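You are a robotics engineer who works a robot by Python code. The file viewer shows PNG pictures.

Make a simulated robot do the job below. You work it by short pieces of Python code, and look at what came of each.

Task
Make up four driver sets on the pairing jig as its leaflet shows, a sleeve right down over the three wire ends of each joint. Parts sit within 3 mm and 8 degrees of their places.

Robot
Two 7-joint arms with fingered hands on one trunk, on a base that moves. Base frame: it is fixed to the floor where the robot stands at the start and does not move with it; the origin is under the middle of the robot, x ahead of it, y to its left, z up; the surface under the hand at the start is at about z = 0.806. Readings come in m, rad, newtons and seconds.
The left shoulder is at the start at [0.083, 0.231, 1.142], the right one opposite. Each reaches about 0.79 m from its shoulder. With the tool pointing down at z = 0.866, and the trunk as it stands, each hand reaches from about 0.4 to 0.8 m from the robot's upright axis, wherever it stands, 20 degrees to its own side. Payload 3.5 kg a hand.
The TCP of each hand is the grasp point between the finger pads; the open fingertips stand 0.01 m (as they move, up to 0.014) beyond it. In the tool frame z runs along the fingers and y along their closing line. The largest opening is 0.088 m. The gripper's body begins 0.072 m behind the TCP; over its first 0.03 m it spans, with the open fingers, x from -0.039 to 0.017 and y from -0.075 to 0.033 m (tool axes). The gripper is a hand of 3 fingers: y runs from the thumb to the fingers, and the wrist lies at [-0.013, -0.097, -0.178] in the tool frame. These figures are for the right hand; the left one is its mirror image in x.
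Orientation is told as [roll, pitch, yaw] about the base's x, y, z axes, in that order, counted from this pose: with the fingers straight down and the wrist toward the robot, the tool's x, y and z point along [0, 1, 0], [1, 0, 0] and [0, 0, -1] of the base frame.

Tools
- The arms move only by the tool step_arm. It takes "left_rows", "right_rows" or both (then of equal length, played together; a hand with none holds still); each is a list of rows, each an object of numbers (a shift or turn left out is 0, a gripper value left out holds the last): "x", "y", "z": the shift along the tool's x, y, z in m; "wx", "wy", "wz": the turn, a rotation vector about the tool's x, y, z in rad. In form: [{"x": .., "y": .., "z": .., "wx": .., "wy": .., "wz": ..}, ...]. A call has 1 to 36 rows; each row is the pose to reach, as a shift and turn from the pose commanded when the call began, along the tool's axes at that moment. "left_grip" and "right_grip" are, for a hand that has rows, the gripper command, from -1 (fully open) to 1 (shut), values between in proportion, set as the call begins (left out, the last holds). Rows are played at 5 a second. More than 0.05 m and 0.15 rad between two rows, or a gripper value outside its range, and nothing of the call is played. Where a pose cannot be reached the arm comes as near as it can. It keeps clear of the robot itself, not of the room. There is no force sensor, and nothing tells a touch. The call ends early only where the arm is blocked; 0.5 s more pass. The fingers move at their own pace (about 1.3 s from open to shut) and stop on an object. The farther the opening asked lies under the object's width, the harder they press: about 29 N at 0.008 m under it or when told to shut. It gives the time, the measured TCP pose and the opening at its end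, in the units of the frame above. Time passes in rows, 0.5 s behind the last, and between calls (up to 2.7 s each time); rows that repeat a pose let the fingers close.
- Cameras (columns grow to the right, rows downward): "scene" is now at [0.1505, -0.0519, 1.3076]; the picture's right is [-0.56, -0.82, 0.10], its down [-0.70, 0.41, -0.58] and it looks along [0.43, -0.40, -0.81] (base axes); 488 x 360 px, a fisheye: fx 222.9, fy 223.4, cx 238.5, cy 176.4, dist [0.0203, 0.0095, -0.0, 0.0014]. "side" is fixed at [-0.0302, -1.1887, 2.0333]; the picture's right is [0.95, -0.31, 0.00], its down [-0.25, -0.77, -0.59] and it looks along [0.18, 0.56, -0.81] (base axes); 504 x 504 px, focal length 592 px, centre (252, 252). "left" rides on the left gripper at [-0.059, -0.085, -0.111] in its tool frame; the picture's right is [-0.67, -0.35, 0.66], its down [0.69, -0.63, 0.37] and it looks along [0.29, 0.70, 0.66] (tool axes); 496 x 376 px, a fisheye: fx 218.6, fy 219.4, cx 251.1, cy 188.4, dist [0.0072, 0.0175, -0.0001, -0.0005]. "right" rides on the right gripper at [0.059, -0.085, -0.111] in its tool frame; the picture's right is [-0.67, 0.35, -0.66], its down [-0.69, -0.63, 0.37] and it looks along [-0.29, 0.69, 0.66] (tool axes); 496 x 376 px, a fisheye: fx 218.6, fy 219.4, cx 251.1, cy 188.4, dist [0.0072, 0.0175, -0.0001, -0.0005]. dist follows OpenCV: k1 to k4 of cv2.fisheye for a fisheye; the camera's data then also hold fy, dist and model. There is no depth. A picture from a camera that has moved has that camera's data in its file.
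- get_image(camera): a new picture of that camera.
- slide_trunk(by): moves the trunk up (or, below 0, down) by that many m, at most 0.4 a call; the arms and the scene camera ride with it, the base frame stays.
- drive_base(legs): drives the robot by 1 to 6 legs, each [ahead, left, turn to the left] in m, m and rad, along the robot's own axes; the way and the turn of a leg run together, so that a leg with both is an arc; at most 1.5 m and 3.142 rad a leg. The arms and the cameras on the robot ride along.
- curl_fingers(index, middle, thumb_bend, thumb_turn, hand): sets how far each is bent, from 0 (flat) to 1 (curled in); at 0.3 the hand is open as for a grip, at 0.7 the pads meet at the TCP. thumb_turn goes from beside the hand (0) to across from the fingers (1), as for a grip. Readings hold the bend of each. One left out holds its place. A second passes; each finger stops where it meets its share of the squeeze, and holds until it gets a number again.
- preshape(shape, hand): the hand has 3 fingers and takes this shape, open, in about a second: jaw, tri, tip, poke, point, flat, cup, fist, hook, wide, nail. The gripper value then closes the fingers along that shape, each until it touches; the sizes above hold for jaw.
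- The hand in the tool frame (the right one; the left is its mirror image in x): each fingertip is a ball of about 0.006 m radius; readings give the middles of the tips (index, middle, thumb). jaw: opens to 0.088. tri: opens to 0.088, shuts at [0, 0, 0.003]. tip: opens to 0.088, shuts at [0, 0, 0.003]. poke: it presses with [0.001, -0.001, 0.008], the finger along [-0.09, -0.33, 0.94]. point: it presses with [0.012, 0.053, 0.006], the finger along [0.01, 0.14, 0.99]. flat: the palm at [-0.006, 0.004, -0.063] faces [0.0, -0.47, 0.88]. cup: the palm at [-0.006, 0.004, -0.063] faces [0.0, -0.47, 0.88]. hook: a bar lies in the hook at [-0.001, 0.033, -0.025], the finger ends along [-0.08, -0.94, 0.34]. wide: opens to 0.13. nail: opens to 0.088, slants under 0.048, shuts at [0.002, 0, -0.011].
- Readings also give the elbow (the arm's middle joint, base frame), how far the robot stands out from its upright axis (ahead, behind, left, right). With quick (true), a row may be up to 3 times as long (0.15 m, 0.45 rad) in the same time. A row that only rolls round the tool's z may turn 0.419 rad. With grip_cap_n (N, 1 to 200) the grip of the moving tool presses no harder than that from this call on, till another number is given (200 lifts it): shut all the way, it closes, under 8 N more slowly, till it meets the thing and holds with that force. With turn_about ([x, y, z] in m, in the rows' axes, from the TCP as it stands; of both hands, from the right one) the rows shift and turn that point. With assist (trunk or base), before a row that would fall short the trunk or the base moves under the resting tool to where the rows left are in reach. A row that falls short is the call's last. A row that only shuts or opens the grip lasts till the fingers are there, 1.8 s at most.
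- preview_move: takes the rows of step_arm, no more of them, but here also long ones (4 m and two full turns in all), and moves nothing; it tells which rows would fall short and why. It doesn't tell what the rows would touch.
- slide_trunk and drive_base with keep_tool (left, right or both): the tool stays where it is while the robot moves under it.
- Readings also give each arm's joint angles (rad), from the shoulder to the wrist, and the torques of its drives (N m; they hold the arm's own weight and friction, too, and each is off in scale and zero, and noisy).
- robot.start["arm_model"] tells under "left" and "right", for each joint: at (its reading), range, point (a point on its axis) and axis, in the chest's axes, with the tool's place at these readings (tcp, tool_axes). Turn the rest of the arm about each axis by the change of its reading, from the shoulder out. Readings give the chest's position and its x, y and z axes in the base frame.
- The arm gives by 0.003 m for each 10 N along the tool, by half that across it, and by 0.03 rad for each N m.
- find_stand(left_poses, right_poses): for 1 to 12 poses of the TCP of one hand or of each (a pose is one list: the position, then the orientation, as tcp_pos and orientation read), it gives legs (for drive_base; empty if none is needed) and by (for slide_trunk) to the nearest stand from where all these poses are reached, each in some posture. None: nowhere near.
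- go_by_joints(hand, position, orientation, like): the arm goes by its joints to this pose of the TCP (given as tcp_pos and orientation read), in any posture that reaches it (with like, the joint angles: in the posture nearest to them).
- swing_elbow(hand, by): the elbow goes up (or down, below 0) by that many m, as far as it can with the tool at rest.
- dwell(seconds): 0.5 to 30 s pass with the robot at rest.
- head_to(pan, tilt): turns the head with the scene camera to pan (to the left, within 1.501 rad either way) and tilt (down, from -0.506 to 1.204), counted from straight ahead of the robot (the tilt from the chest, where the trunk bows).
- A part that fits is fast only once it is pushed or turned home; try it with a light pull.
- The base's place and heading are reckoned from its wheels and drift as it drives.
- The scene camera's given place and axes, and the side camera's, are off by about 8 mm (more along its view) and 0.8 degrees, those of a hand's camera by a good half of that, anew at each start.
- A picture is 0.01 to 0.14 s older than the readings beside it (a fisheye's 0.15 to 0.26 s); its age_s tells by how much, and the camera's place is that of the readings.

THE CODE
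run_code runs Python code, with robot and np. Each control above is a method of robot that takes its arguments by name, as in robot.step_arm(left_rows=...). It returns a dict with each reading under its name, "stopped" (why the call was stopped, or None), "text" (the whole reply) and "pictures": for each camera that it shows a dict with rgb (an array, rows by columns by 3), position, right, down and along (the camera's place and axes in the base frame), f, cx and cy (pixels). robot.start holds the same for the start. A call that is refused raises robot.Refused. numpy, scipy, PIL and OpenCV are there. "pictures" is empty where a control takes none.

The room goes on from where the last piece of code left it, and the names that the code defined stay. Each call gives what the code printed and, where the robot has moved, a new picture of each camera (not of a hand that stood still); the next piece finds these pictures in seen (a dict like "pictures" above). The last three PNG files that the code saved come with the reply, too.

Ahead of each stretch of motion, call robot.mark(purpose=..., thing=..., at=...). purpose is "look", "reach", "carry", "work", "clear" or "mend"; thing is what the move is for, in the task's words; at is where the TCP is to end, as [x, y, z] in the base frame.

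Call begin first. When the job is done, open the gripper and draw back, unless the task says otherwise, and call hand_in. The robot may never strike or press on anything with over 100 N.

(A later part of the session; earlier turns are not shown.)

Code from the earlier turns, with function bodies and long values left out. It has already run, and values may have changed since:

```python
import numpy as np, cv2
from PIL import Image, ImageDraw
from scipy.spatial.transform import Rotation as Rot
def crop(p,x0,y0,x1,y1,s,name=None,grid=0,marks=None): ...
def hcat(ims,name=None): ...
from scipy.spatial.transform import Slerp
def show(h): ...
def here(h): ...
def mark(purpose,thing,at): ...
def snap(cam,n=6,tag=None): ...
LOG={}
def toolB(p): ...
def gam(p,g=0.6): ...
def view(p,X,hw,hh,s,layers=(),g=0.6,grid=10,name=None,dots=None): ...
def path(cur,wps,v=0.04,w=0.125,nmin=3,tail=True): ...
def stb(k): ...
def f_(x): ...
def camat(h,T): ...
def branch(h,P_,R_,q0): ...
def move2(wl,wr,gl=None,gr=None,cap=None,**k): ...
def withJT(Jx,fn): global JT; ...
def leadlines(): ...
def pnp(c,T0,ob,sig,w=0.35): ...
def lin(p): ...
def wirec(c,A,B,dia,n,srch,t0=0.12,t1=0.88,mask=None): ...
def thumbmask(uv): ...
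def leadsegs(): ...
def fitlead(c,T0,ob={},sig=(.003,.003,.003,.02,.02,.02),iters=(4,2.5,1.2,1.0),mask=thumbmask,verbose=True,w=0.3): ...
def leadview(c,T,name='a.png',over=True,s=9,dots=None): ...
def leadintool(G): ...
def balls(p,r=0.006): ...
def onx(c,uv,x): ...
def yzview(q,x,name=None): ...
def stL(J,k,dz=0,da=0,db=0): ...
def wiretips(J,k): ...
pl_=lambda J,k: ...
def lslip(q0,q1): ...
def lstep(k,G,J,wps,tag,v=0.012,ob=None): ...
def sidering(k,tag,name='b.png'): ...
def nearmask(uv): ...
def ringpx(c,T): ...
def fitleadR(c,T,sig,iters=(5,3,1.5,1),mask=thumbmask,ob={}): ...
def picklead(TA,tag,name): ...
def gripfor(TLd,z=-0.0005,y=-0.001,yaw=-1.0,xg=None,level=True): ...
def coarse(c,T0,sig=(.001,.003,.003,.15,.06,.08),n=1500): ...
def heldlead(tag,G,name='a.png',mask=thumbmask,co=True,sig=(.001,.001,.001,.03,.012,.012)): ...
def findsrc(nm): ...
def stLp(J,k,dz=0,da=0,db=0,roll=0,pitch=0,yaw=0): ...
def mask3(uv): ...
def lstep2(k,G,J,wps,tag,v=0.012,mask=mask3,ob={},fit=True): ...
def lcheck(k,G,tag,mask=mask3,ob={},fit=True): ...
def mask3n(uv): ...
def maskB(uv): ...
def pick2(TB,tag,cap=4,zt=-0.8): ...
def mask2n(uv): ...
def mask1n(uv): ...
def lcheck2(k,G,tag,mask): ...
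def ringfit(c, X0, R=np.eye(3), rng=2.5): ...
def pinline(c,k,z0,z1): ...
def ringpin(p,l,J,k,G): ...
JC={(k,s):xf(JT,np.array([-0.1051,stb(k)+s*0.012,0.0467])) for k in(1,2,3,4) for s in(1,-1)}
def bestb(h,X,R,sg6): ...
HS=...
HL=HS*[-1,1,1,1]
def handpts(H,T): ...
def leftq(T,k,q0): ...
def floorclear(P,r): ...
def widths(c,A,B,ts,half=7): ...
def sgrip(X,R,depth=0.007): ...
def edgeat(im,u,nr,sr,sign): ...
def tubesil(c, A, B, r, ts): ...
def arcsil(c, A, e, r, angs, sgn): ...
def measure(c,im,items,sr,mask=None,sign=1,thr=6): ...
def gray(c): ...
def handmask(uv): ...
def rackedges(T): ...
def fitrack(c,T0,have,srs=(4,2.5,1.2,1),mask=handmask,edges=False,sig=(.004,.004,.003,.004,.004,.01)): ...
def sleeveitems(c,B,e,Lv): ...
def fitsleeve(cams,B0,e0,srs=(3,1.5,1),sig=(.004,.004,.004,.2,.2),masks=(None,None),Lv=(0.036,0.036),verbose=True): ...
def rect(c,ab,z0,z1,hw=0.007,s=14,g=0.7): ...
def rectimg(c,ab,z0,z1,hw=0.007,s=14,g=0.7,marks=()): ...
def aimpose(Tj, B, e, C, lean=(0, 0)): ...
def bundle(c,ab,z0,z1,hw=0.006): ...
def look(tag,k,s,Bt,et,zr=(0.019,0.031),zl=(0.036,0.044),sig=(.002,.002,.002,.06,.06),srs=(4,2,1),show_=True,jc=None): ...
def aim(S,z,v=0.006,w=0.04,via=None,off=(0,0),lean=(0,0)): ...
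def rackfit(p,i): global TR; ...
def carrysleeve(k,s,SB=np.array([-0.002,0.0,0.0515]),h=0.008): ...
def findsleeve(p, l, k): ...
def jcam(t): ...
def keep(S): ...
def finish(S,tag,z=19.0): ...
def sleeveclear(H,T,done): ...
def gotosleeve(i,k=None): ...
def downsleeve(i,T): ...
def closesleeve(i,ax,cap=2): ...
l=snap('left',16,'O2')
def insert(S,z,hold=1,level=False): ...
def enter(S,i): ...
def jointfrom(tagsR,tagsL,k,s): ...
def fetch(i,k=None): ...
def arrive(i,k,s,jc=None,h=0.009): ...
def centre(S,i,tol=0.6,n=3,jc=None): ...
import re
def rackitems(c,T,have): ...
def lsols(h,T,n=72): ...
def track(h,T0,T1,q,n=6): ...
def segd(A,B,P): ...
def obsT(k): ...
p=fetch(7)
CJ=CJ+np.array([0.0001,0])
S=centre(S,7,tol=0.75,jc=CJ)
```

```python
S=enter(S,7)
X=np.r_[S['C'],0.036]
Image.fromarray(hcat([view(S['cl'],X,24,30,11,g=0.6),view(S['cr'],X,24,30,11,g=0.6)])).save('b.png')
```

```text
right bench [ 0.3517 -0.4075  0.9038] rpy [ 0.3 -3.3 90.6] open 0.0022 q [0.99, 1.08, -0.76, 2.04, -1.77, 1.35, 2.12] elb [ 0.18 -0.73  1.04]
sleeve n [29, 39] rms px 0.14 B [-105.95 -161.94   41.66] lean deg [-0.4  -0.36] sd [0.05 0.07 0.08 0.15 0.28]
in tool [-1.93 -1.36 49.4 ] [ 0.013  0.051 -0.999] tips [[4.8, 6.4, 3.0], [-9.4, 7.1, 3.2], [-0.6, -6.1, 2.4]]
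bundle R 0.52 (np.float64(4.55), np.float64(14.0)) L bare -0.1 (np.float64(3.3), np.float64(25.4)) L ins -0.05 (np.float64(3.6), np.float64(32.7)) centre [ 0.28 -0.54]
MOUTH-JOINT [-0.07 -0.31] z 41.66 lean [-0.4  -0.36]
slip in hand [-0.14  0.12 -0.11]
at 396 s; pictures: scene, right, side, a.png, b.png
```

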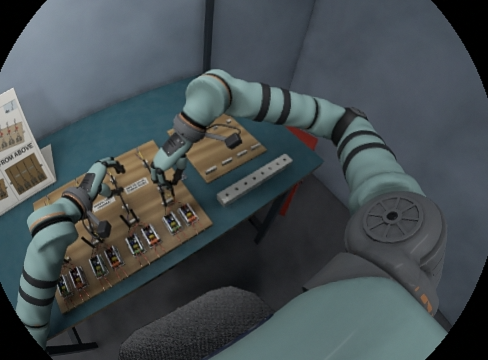

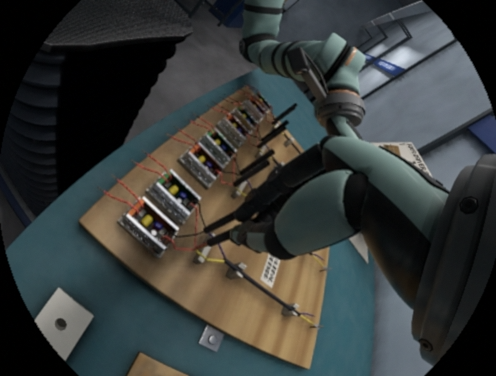

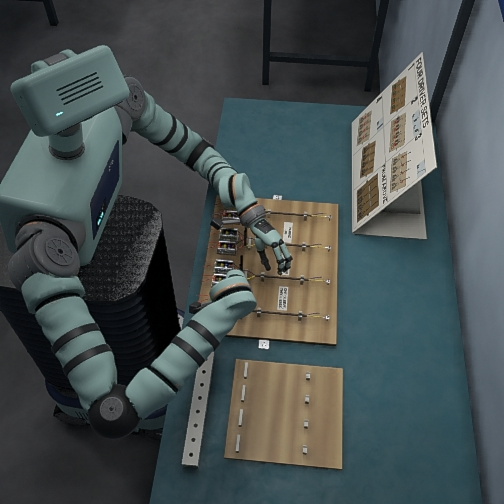

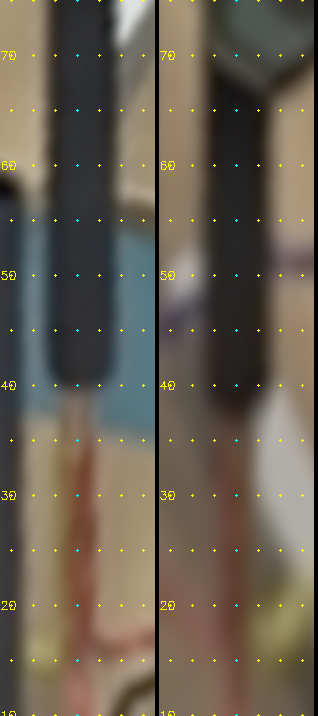

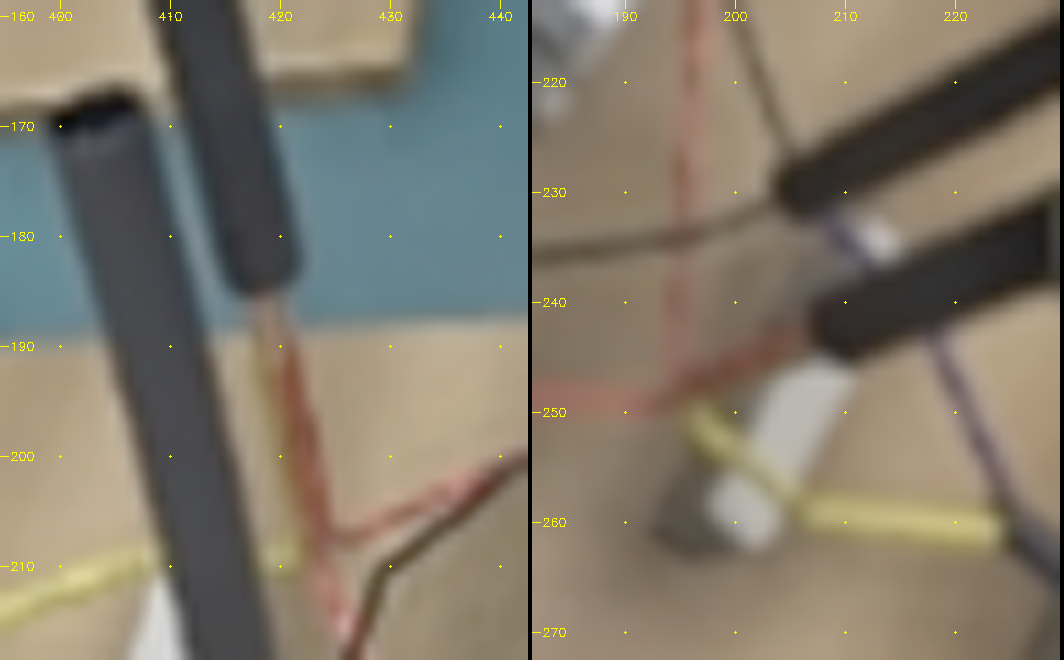

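```python
finish(S,'J7x',20.0)
```

```text
right bench [ 0.3512 -0.4047  0.882 ] rpy [ 0.3 -3.4 90.6] open 0.0022 q [0.96, 1.06, -0.78, 2.02, -1.8, 1.32, 2.1] elb [ 0.18 -0.73  1.03]
sleeve n [29, 38] rms px 0.15 B [-106.2  -161.03   19.  ] lean deg [-0.4   0.65] sd [0.05 0.08 0.1  0.16 0.3 ]
in tool [-1.77 -2.06 49.16] [ 0.011  0.07  -0.997] tips [[4.8, 6.4, 3.0], [-9.4, 7.1, 3.2], [-0.6, -6.1, 2.4]]
bundle R -1.23 (np.float64(4.55), np.float64(14.1)) L bare -2.2 (np.float64(2.3), np.float64(14.4)) L ins -2.2 (np.float64(2.3), np.float64(19.4)) centre [1.02 3.89]
MOUTH-JOINT [-0.32  0.6 ] z 19.00 lean [-0.4   0.65]
right bench [ 0.3512 -0.4047  0.882 ] rpy [ 0.3 -3.4 90.6] open 0.0107 q [0.96, 1.06, -0.78, 2.02, -1.8, 1.32, 2.1] elb [ 0.18 -0.73  1.03]
[[0.0054, 0.011, 0.0026], [-0.0095, 0.012, 0.004], [0.0004, -0.012, 0.0027]]
at 400 s; pictures: scene, right, side, a.png
```

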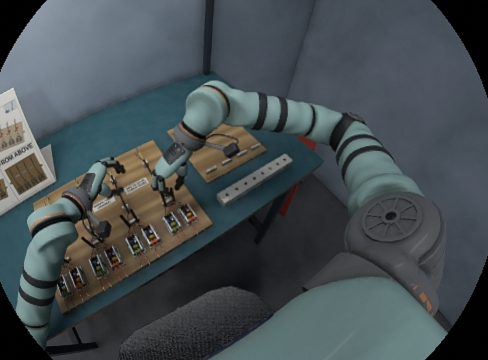

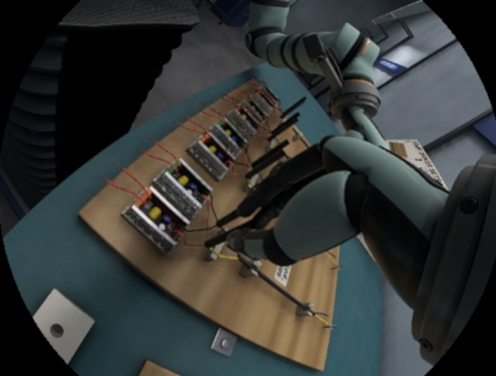

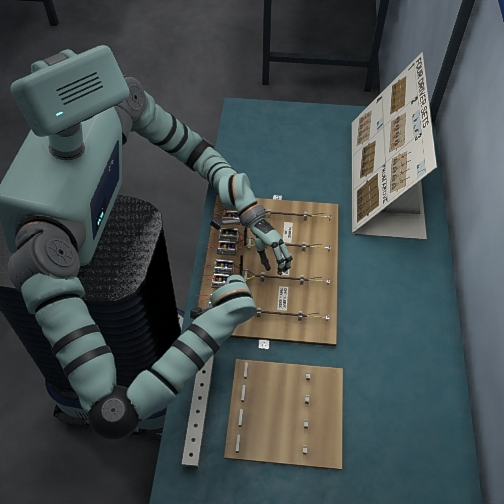

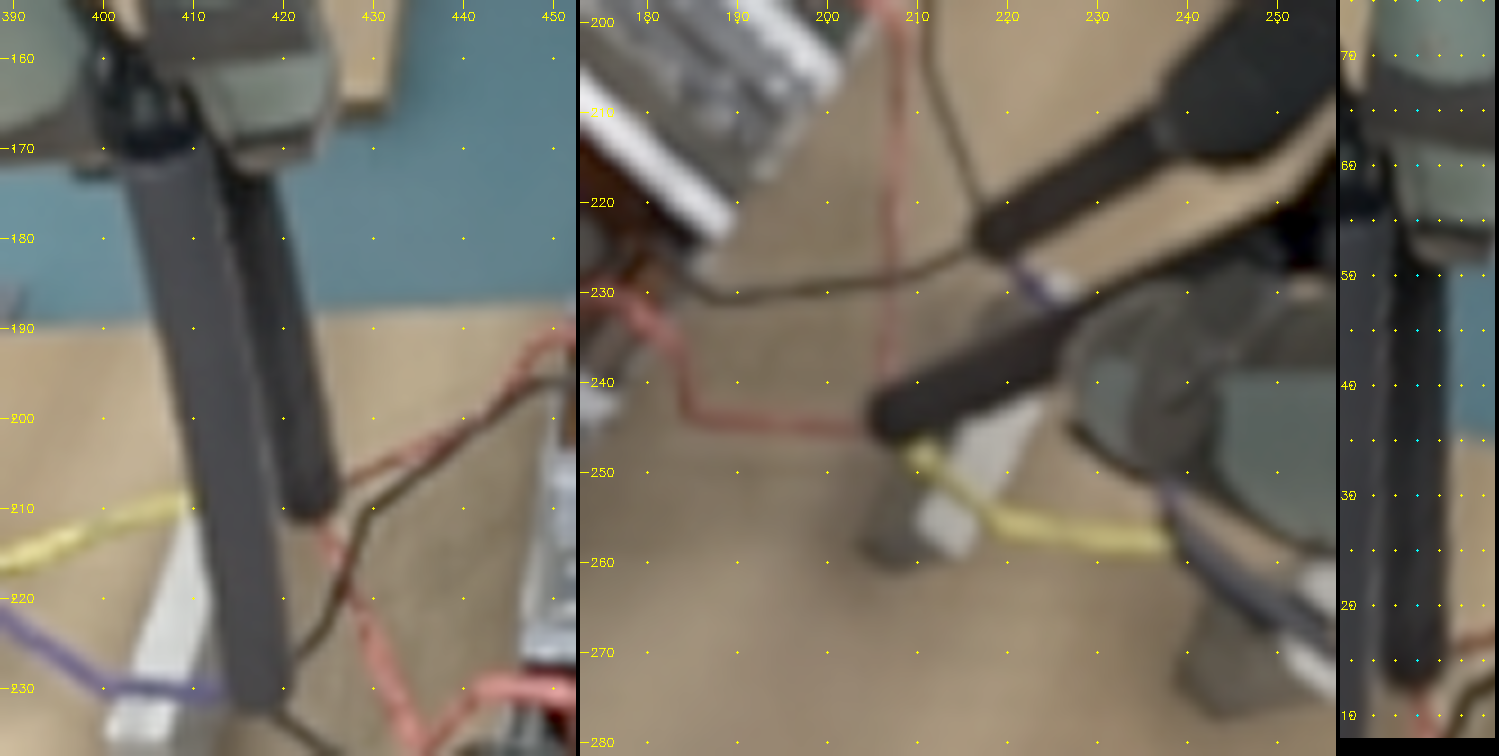

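```python
R0=here('right'); L0=here('left')
RF_=(np.array([0.345,-0.49,0.975]),R0[1]); LF_=(np.array([0.42,-0.06,0.975]),L0[1])
mark('clear','sleeve',RF_[0])
move2([(L0[0]+[0,0.002,0.012],L0[1]),(L0[0]+[0,0.012,0.035],L0[1])],[(R0[0]+[0,-0.0005,0.012],R0[1]),(R0[0]+[0,-0.002,0.035],R0[1])],v=0.012)
p=snap('right',16,'Z1'); l=snap('left',16,'Z1l')
Image.fromarray(hcat([crop(gam(l,0.6),300,150,496,376,4),crop(gam(p,0.6),110,90,330,316,4)])).save('a.png')
```

```text
Traceback (most recent call last):
  File "code302", line 4, in <module>
    move2([(L0[0]+[0,0.002,0.012],L0[1]),(L0[0]+[0,0.012,0.035],L0[1])],[(R0[0]+[0,-0.0005,0.012],R0[1]),(R0[0]+[0,-0.002,0.035],R0[1])],v=0.012)
    ~~~~~^^^^^^^^^^^^^^^^^^^^^^^^^^^^^^^^^^^^^^^^^^^^^^^^^^^^^^^^^^^^^^^^^^^^^^^^^^^^^^^^^^^^^^^^^^^^^^^^^^^^^^^^^^^^^^^^^^^^^^^^^^^^^^^^^^^^^^^^
AttributeError: 'tuple' object has no attribute 'T'
at 402 s; pictures: scene, right, left, side
```

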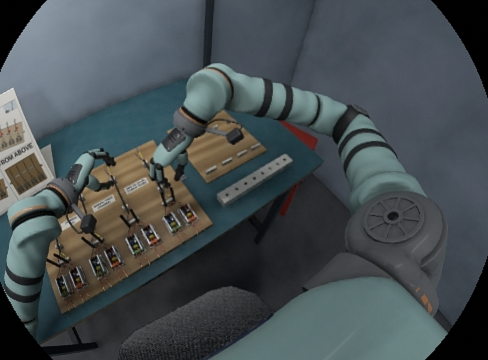

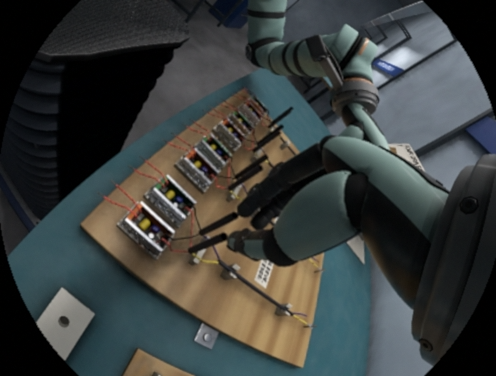

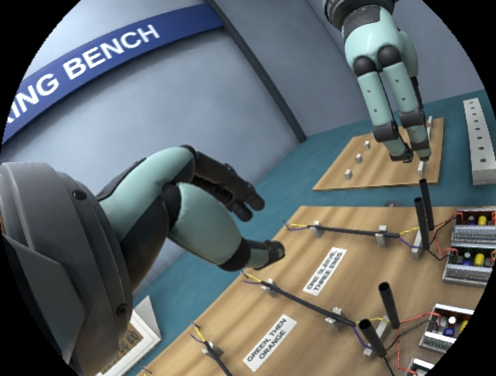

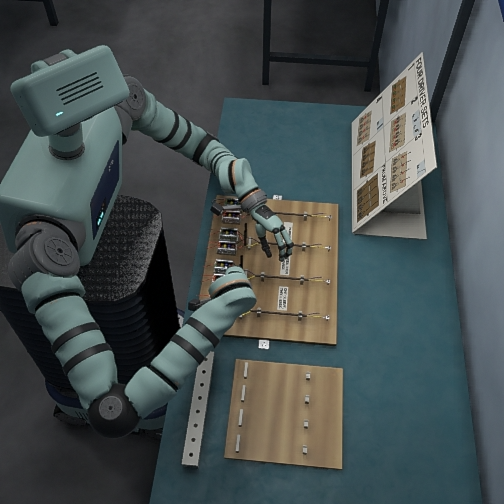

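```python
import glob
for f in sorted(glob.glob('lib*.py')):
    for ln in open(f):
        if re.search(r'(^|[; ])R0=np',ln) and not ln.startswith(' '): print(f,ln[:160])
R0=np.array([[0,1,0],[1,0,0],[0,0,-1.]]); show('right'); show('left')
p=snap('right',16,'Z1'); l=snap('left',16,'Z1l')
Image.fromarray(hcat([crop(gam(l,0.6),300,150,496,376,4),crop(gam(p,0.6),110,90,330,316,4)])).save('a.png')
```

```text
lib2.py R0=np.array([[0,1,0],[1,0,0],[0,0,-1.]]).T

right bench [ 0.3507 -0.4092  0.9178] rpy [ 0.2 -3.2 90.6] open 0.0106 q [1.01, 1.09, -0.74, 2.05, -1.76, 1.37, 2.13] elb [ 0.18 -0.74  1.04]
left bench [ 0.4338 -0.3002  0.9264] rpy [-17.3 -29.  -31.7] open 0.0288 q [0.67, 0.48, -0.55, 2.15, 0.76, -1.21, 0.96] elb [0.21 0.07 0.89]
at 402 s; pictures: a.png
```

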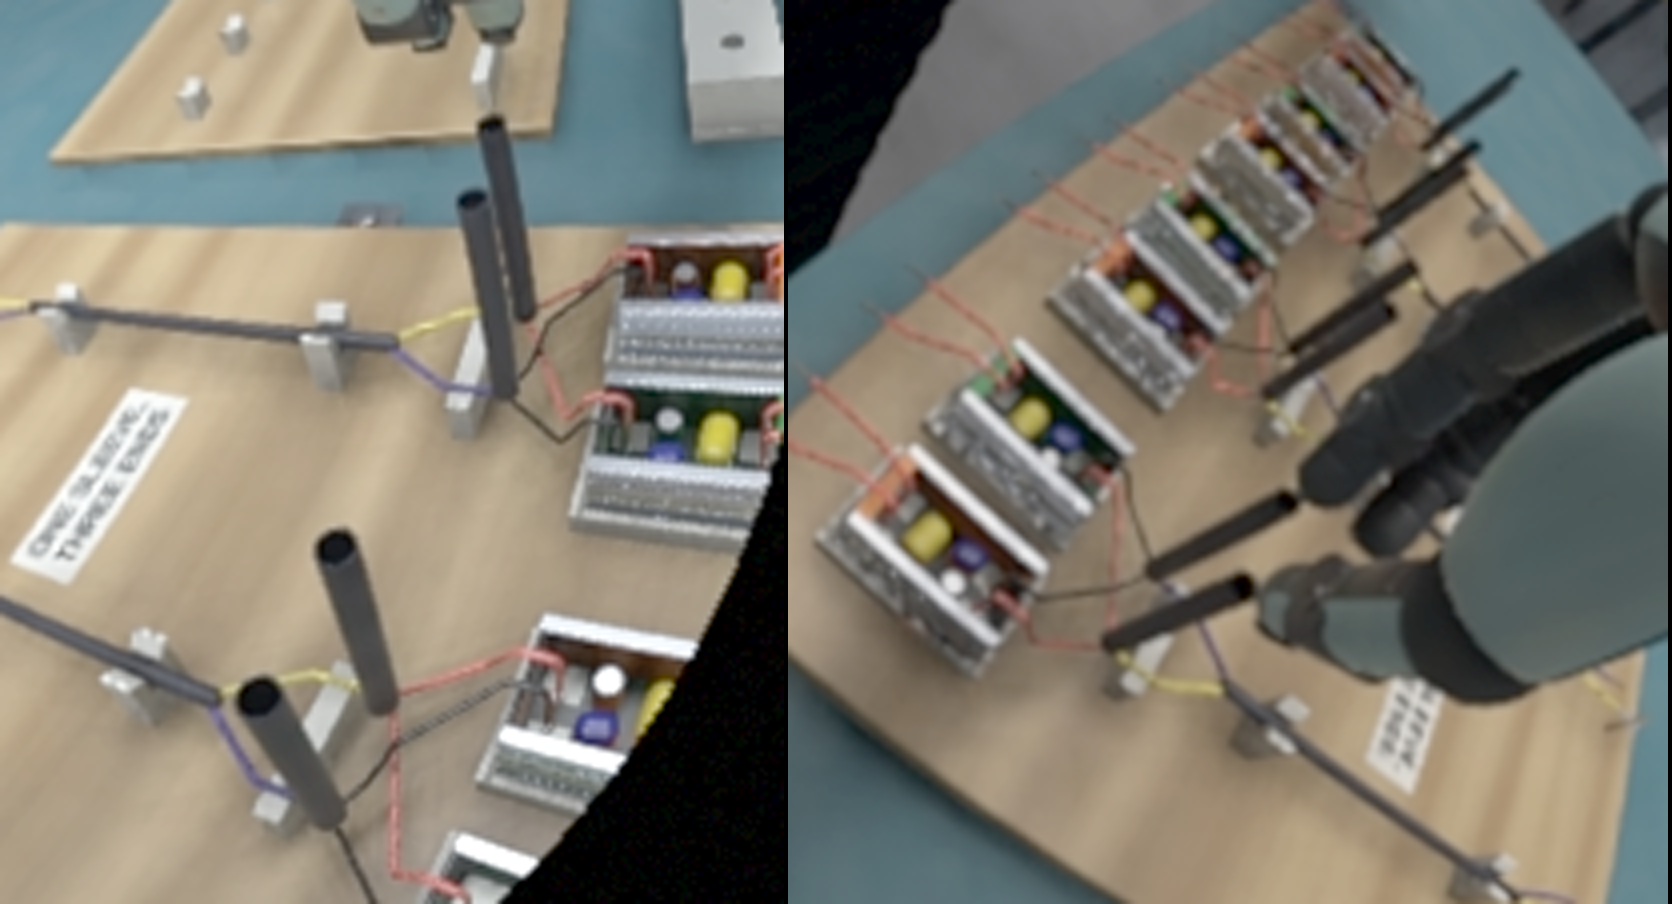

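```python
Ra=here('right'); La=here('left')
RF_=(np.array([0.345,-0.52,0.985]),Ra[1]); LF_=(np.array([0.42,0.0,0.975]),La[1])
wl=[(La[0]+[0,0.035,0.03],La[1]),(np.array([0.425,-0.15,0.972]),La[1]),LF_]; wr=[(Ra[0]+[0,-0.015,0.03],Ra[1]),RF_]
print(min(sleeveclear(HL,a,list(JC)) for a in path(La,wl)),min(sleeveclear(HS,a,list(JC)) for a in path(Ra,wr)))
mark('clear','sleeve',RF_[0])
move2(wl,wr,gl=-1.0,gr=-1.0,v=0.035)
p=snap('right',16,'Z2'); l=snap('left',16,'Z2l'); sc=snap('scene',16,'Z2s'); sd=snap('side',16,'Z2d')
Image.fromarray(crop(gam(sc,0.7),20,130,230,320,6)).save('a.png')
Image.fromarray(crop(gam(sd,0.8),185,185,350,355,6)).save('b.png')
Image.fromarray(crop(gam(l,0.6),230,150,480,376,5)).save('c.png')
```

```text
0.06321647727347059 0.02633690481700764
left bench [ 4.200e-01 -3.000e-04  9.744e-01] rpy [-17.1 -29.1 -31.7] open 0.0811 q [0.05, 1.14, 0.28, 2.14, 1.91, -0.91, 0.11] elb [0.06 0.25 0.99]
right bench [ 0.3454 -0.5174  0.9838] rpy [ 0.3 -3.4 91. ] open 0.0805 q [0.93, 1.41, -0.54, 1.97, -1.46, 1.55, 1.77] elb [ 0.12 -0.78  1.11]
at 427 s; pictures: scene, right, left, side, a.png, b.png, c.png
```

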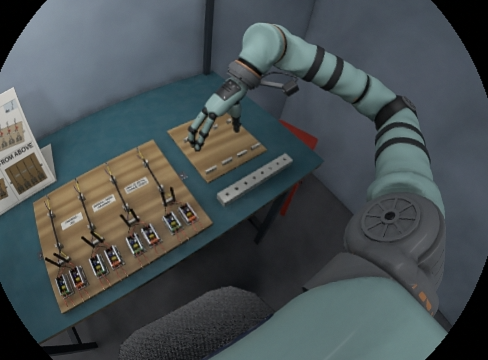

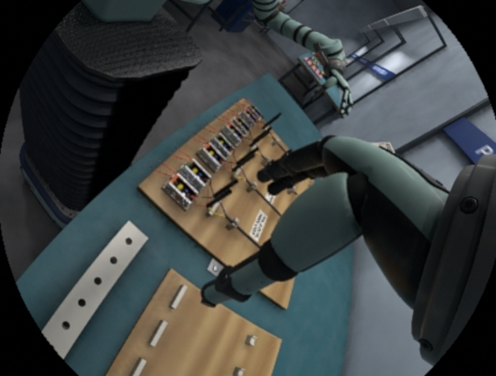

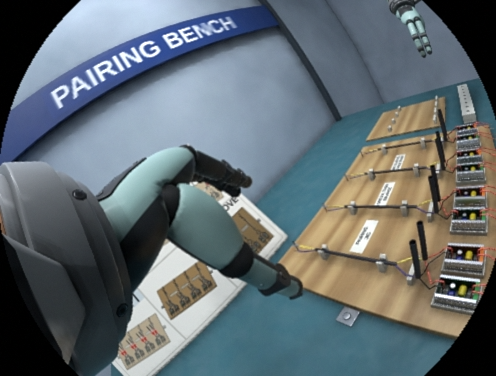

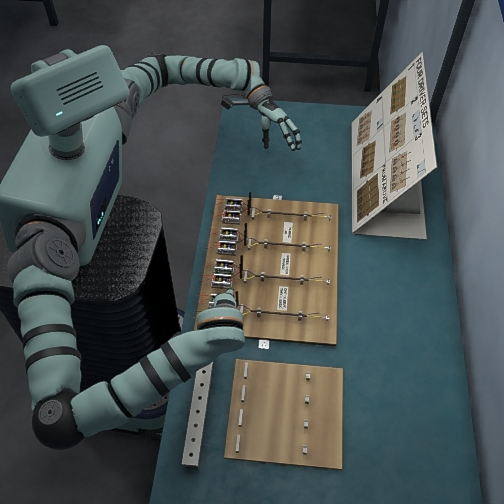

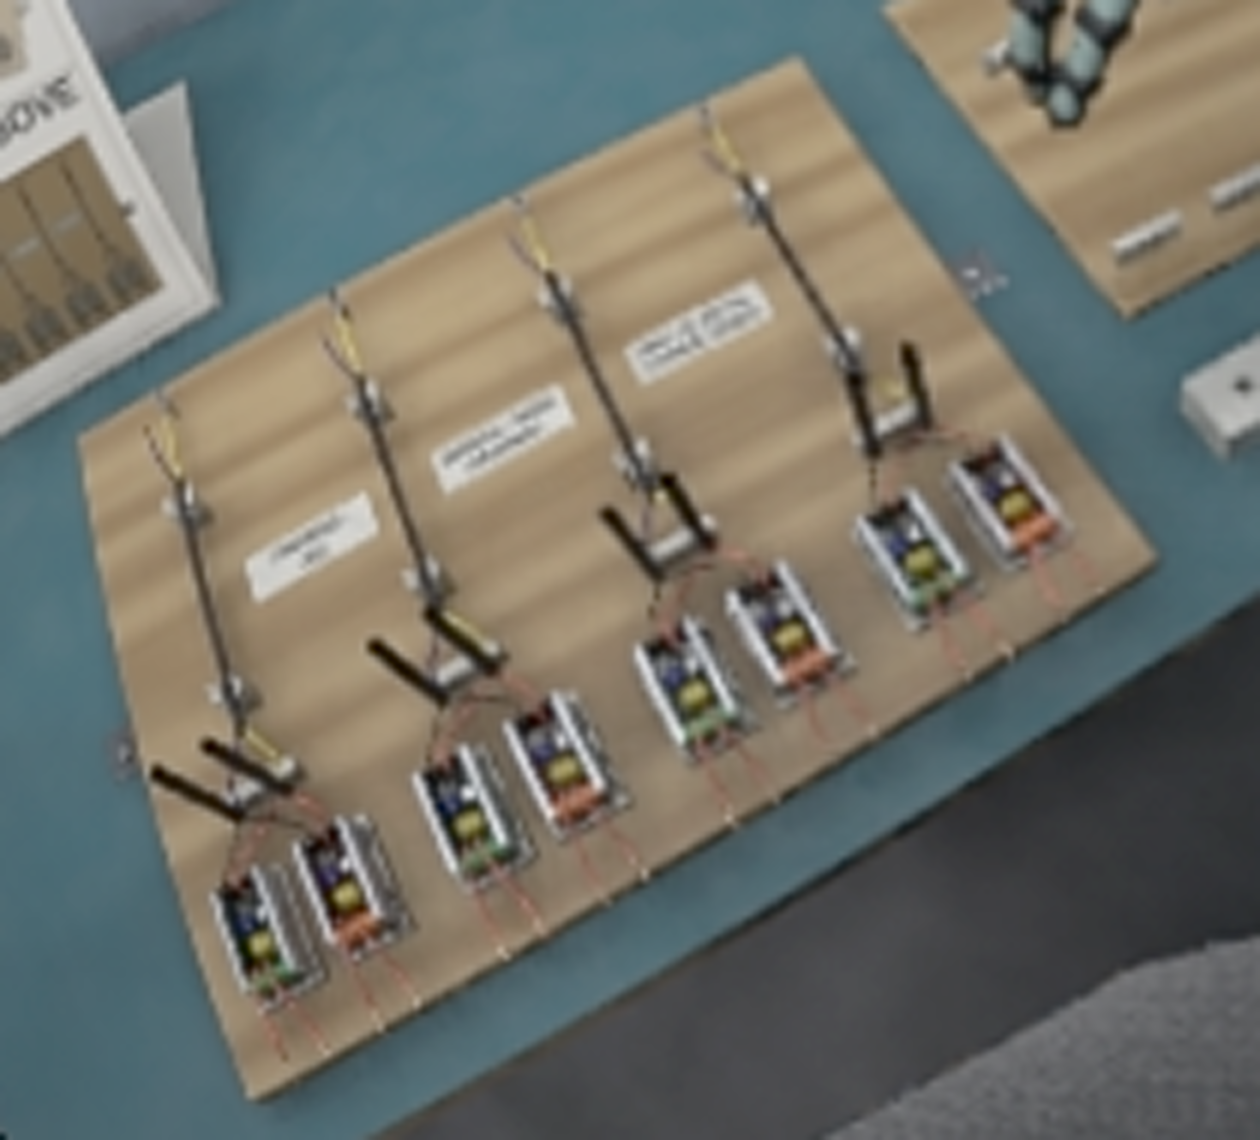

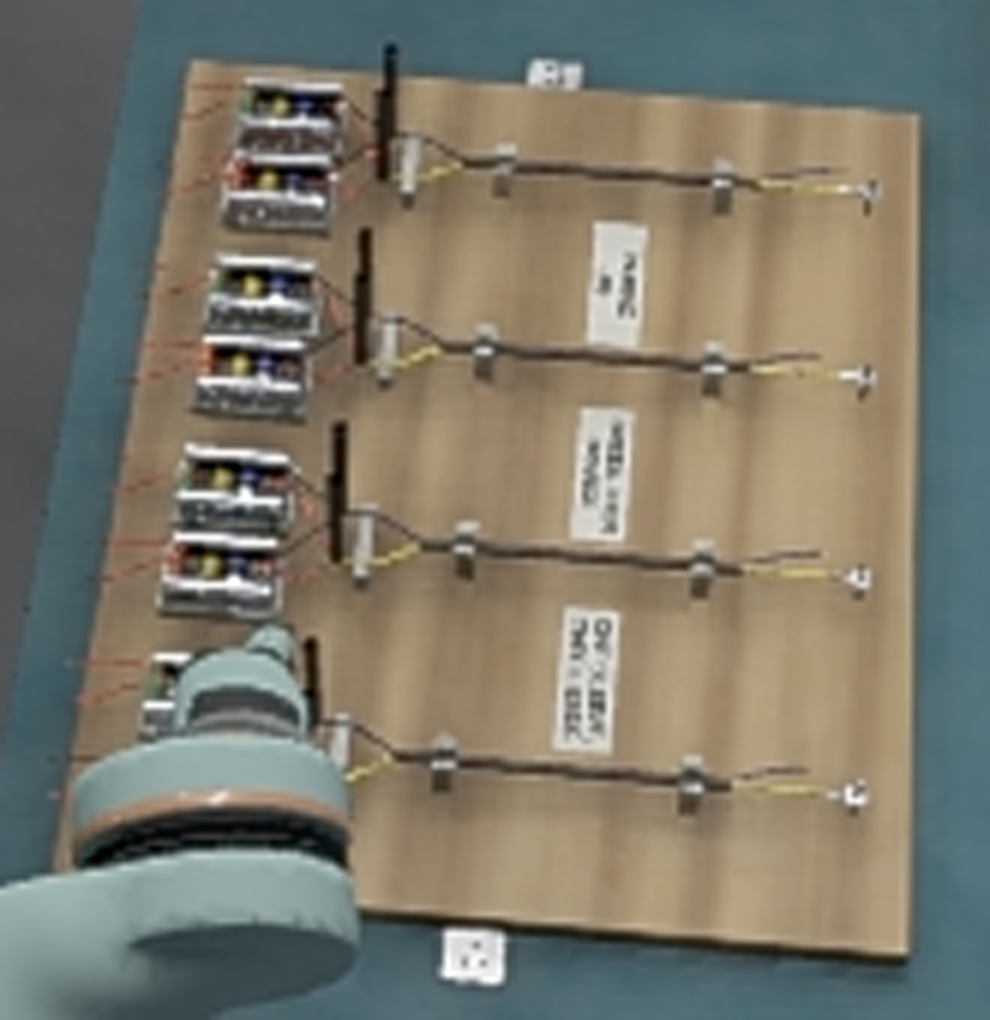

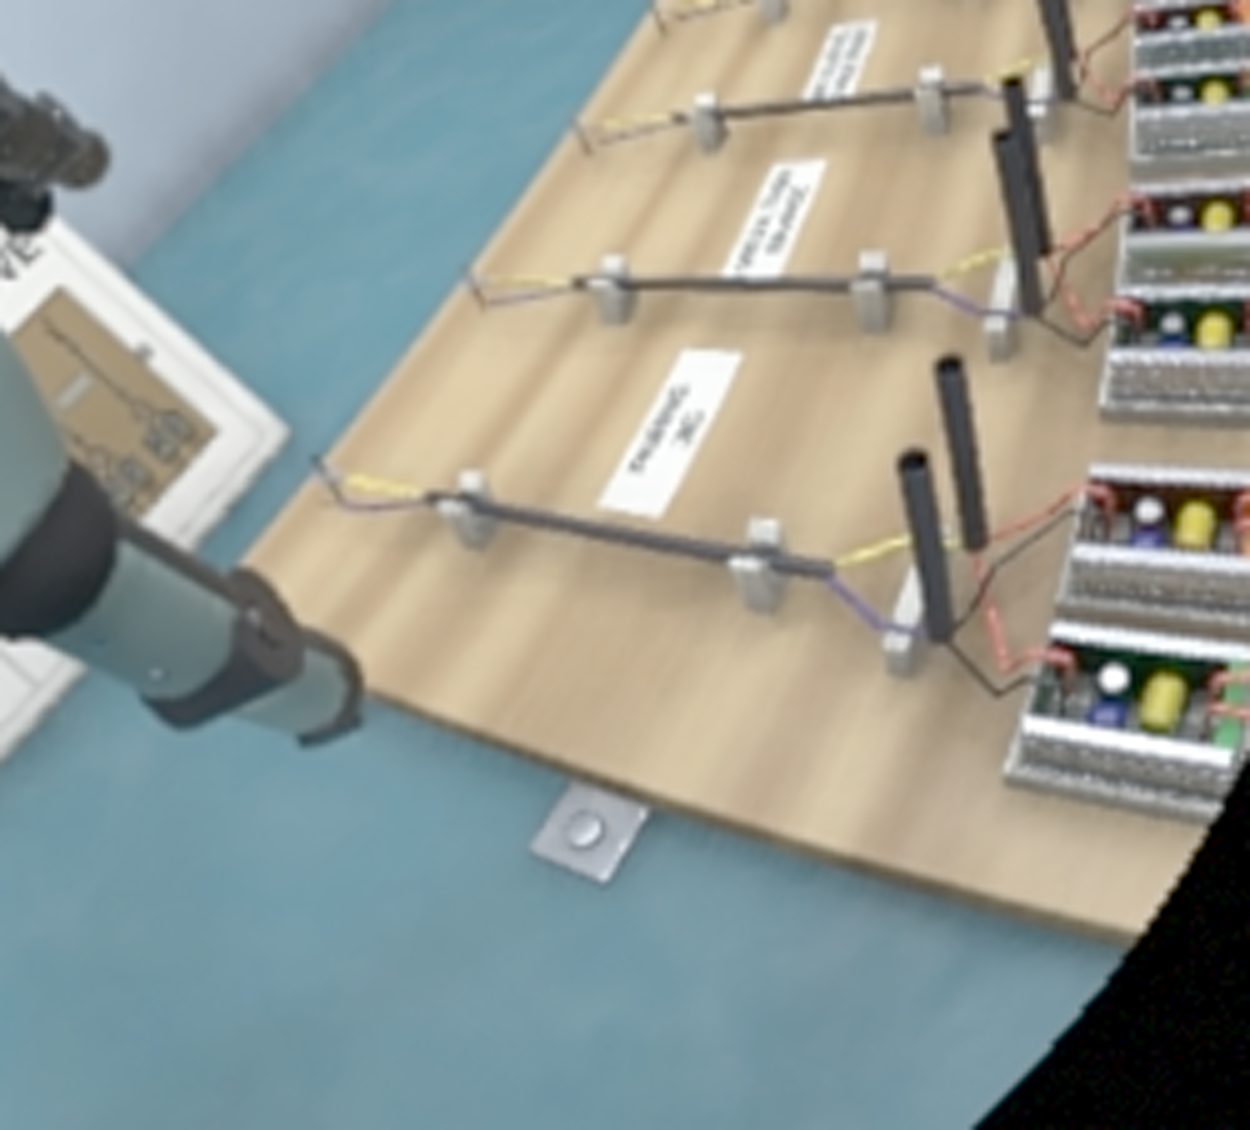

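```python
cl=jcam('Z2l'); cl1=jcam('Z1l'); ims=[]
for k in (1,2,3,4):
    for s_ in (1,-1):
        ims.append(rectimg(cl if k<3 else cl1,np.array([-0.1056,stb(k)+s_*0.012]),0.006,0.078,s=9))
Image.fromarray(hcat(ims)).save('a.png')
im=Image.fromarray(crop(gam(sd,0.9),345,45,445,245,6,grid=None) if False else np.array(Image.fromarray(np.uint8(np.clip(sd['rgb'],0,255))).crop((345,45,445,245)).resize((700,1400),Image.LANCZOS))).rotate(90,expand=True); im.save('b.png')
```

```text
at 427 s; pictures: a.png, b.png
```

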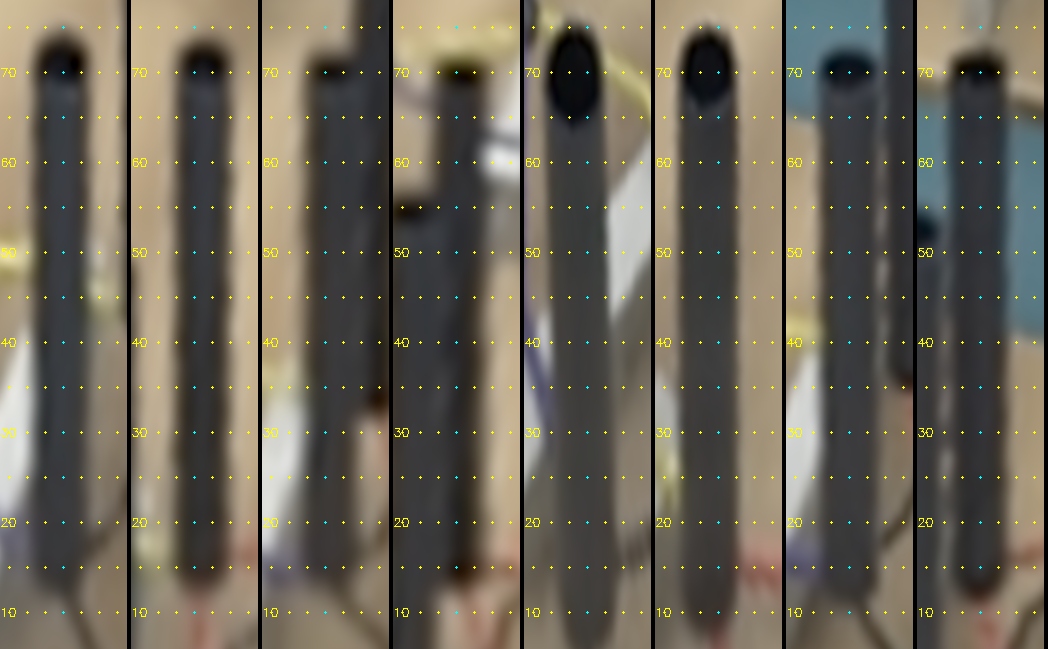

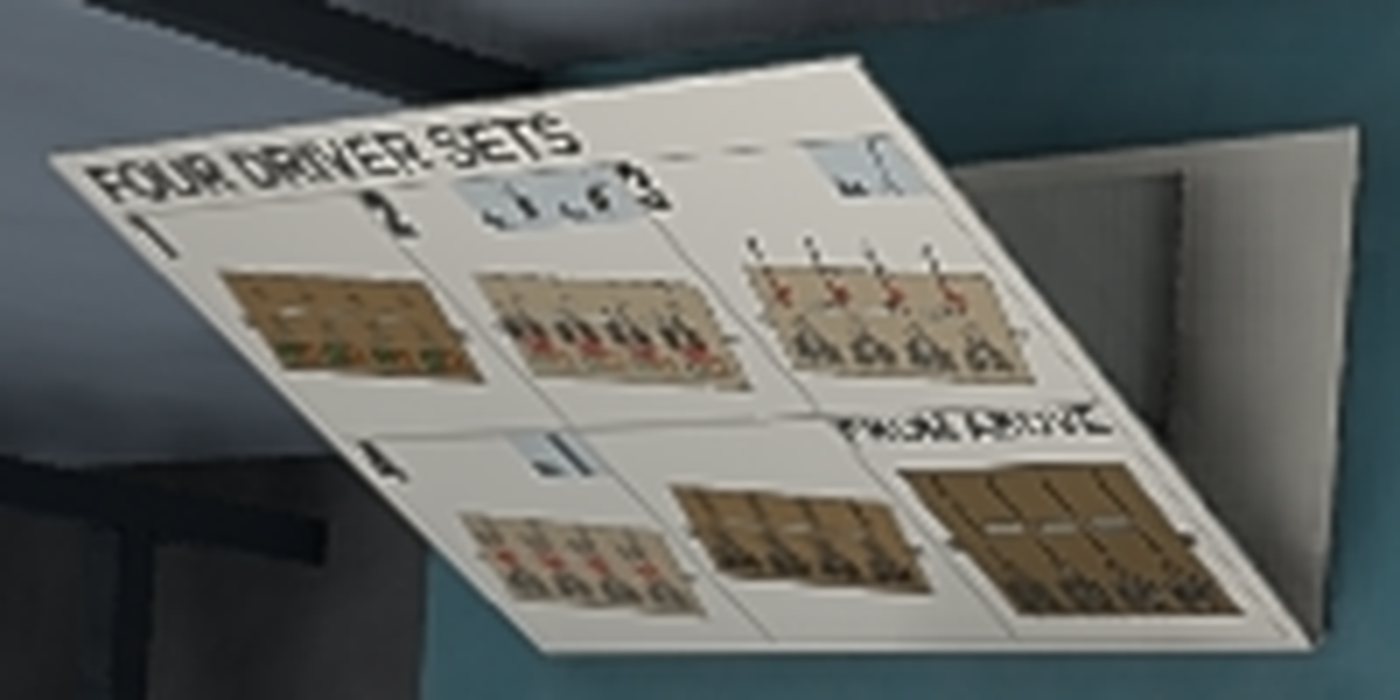

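Request:
hand_in()

```text
Handed in.
```

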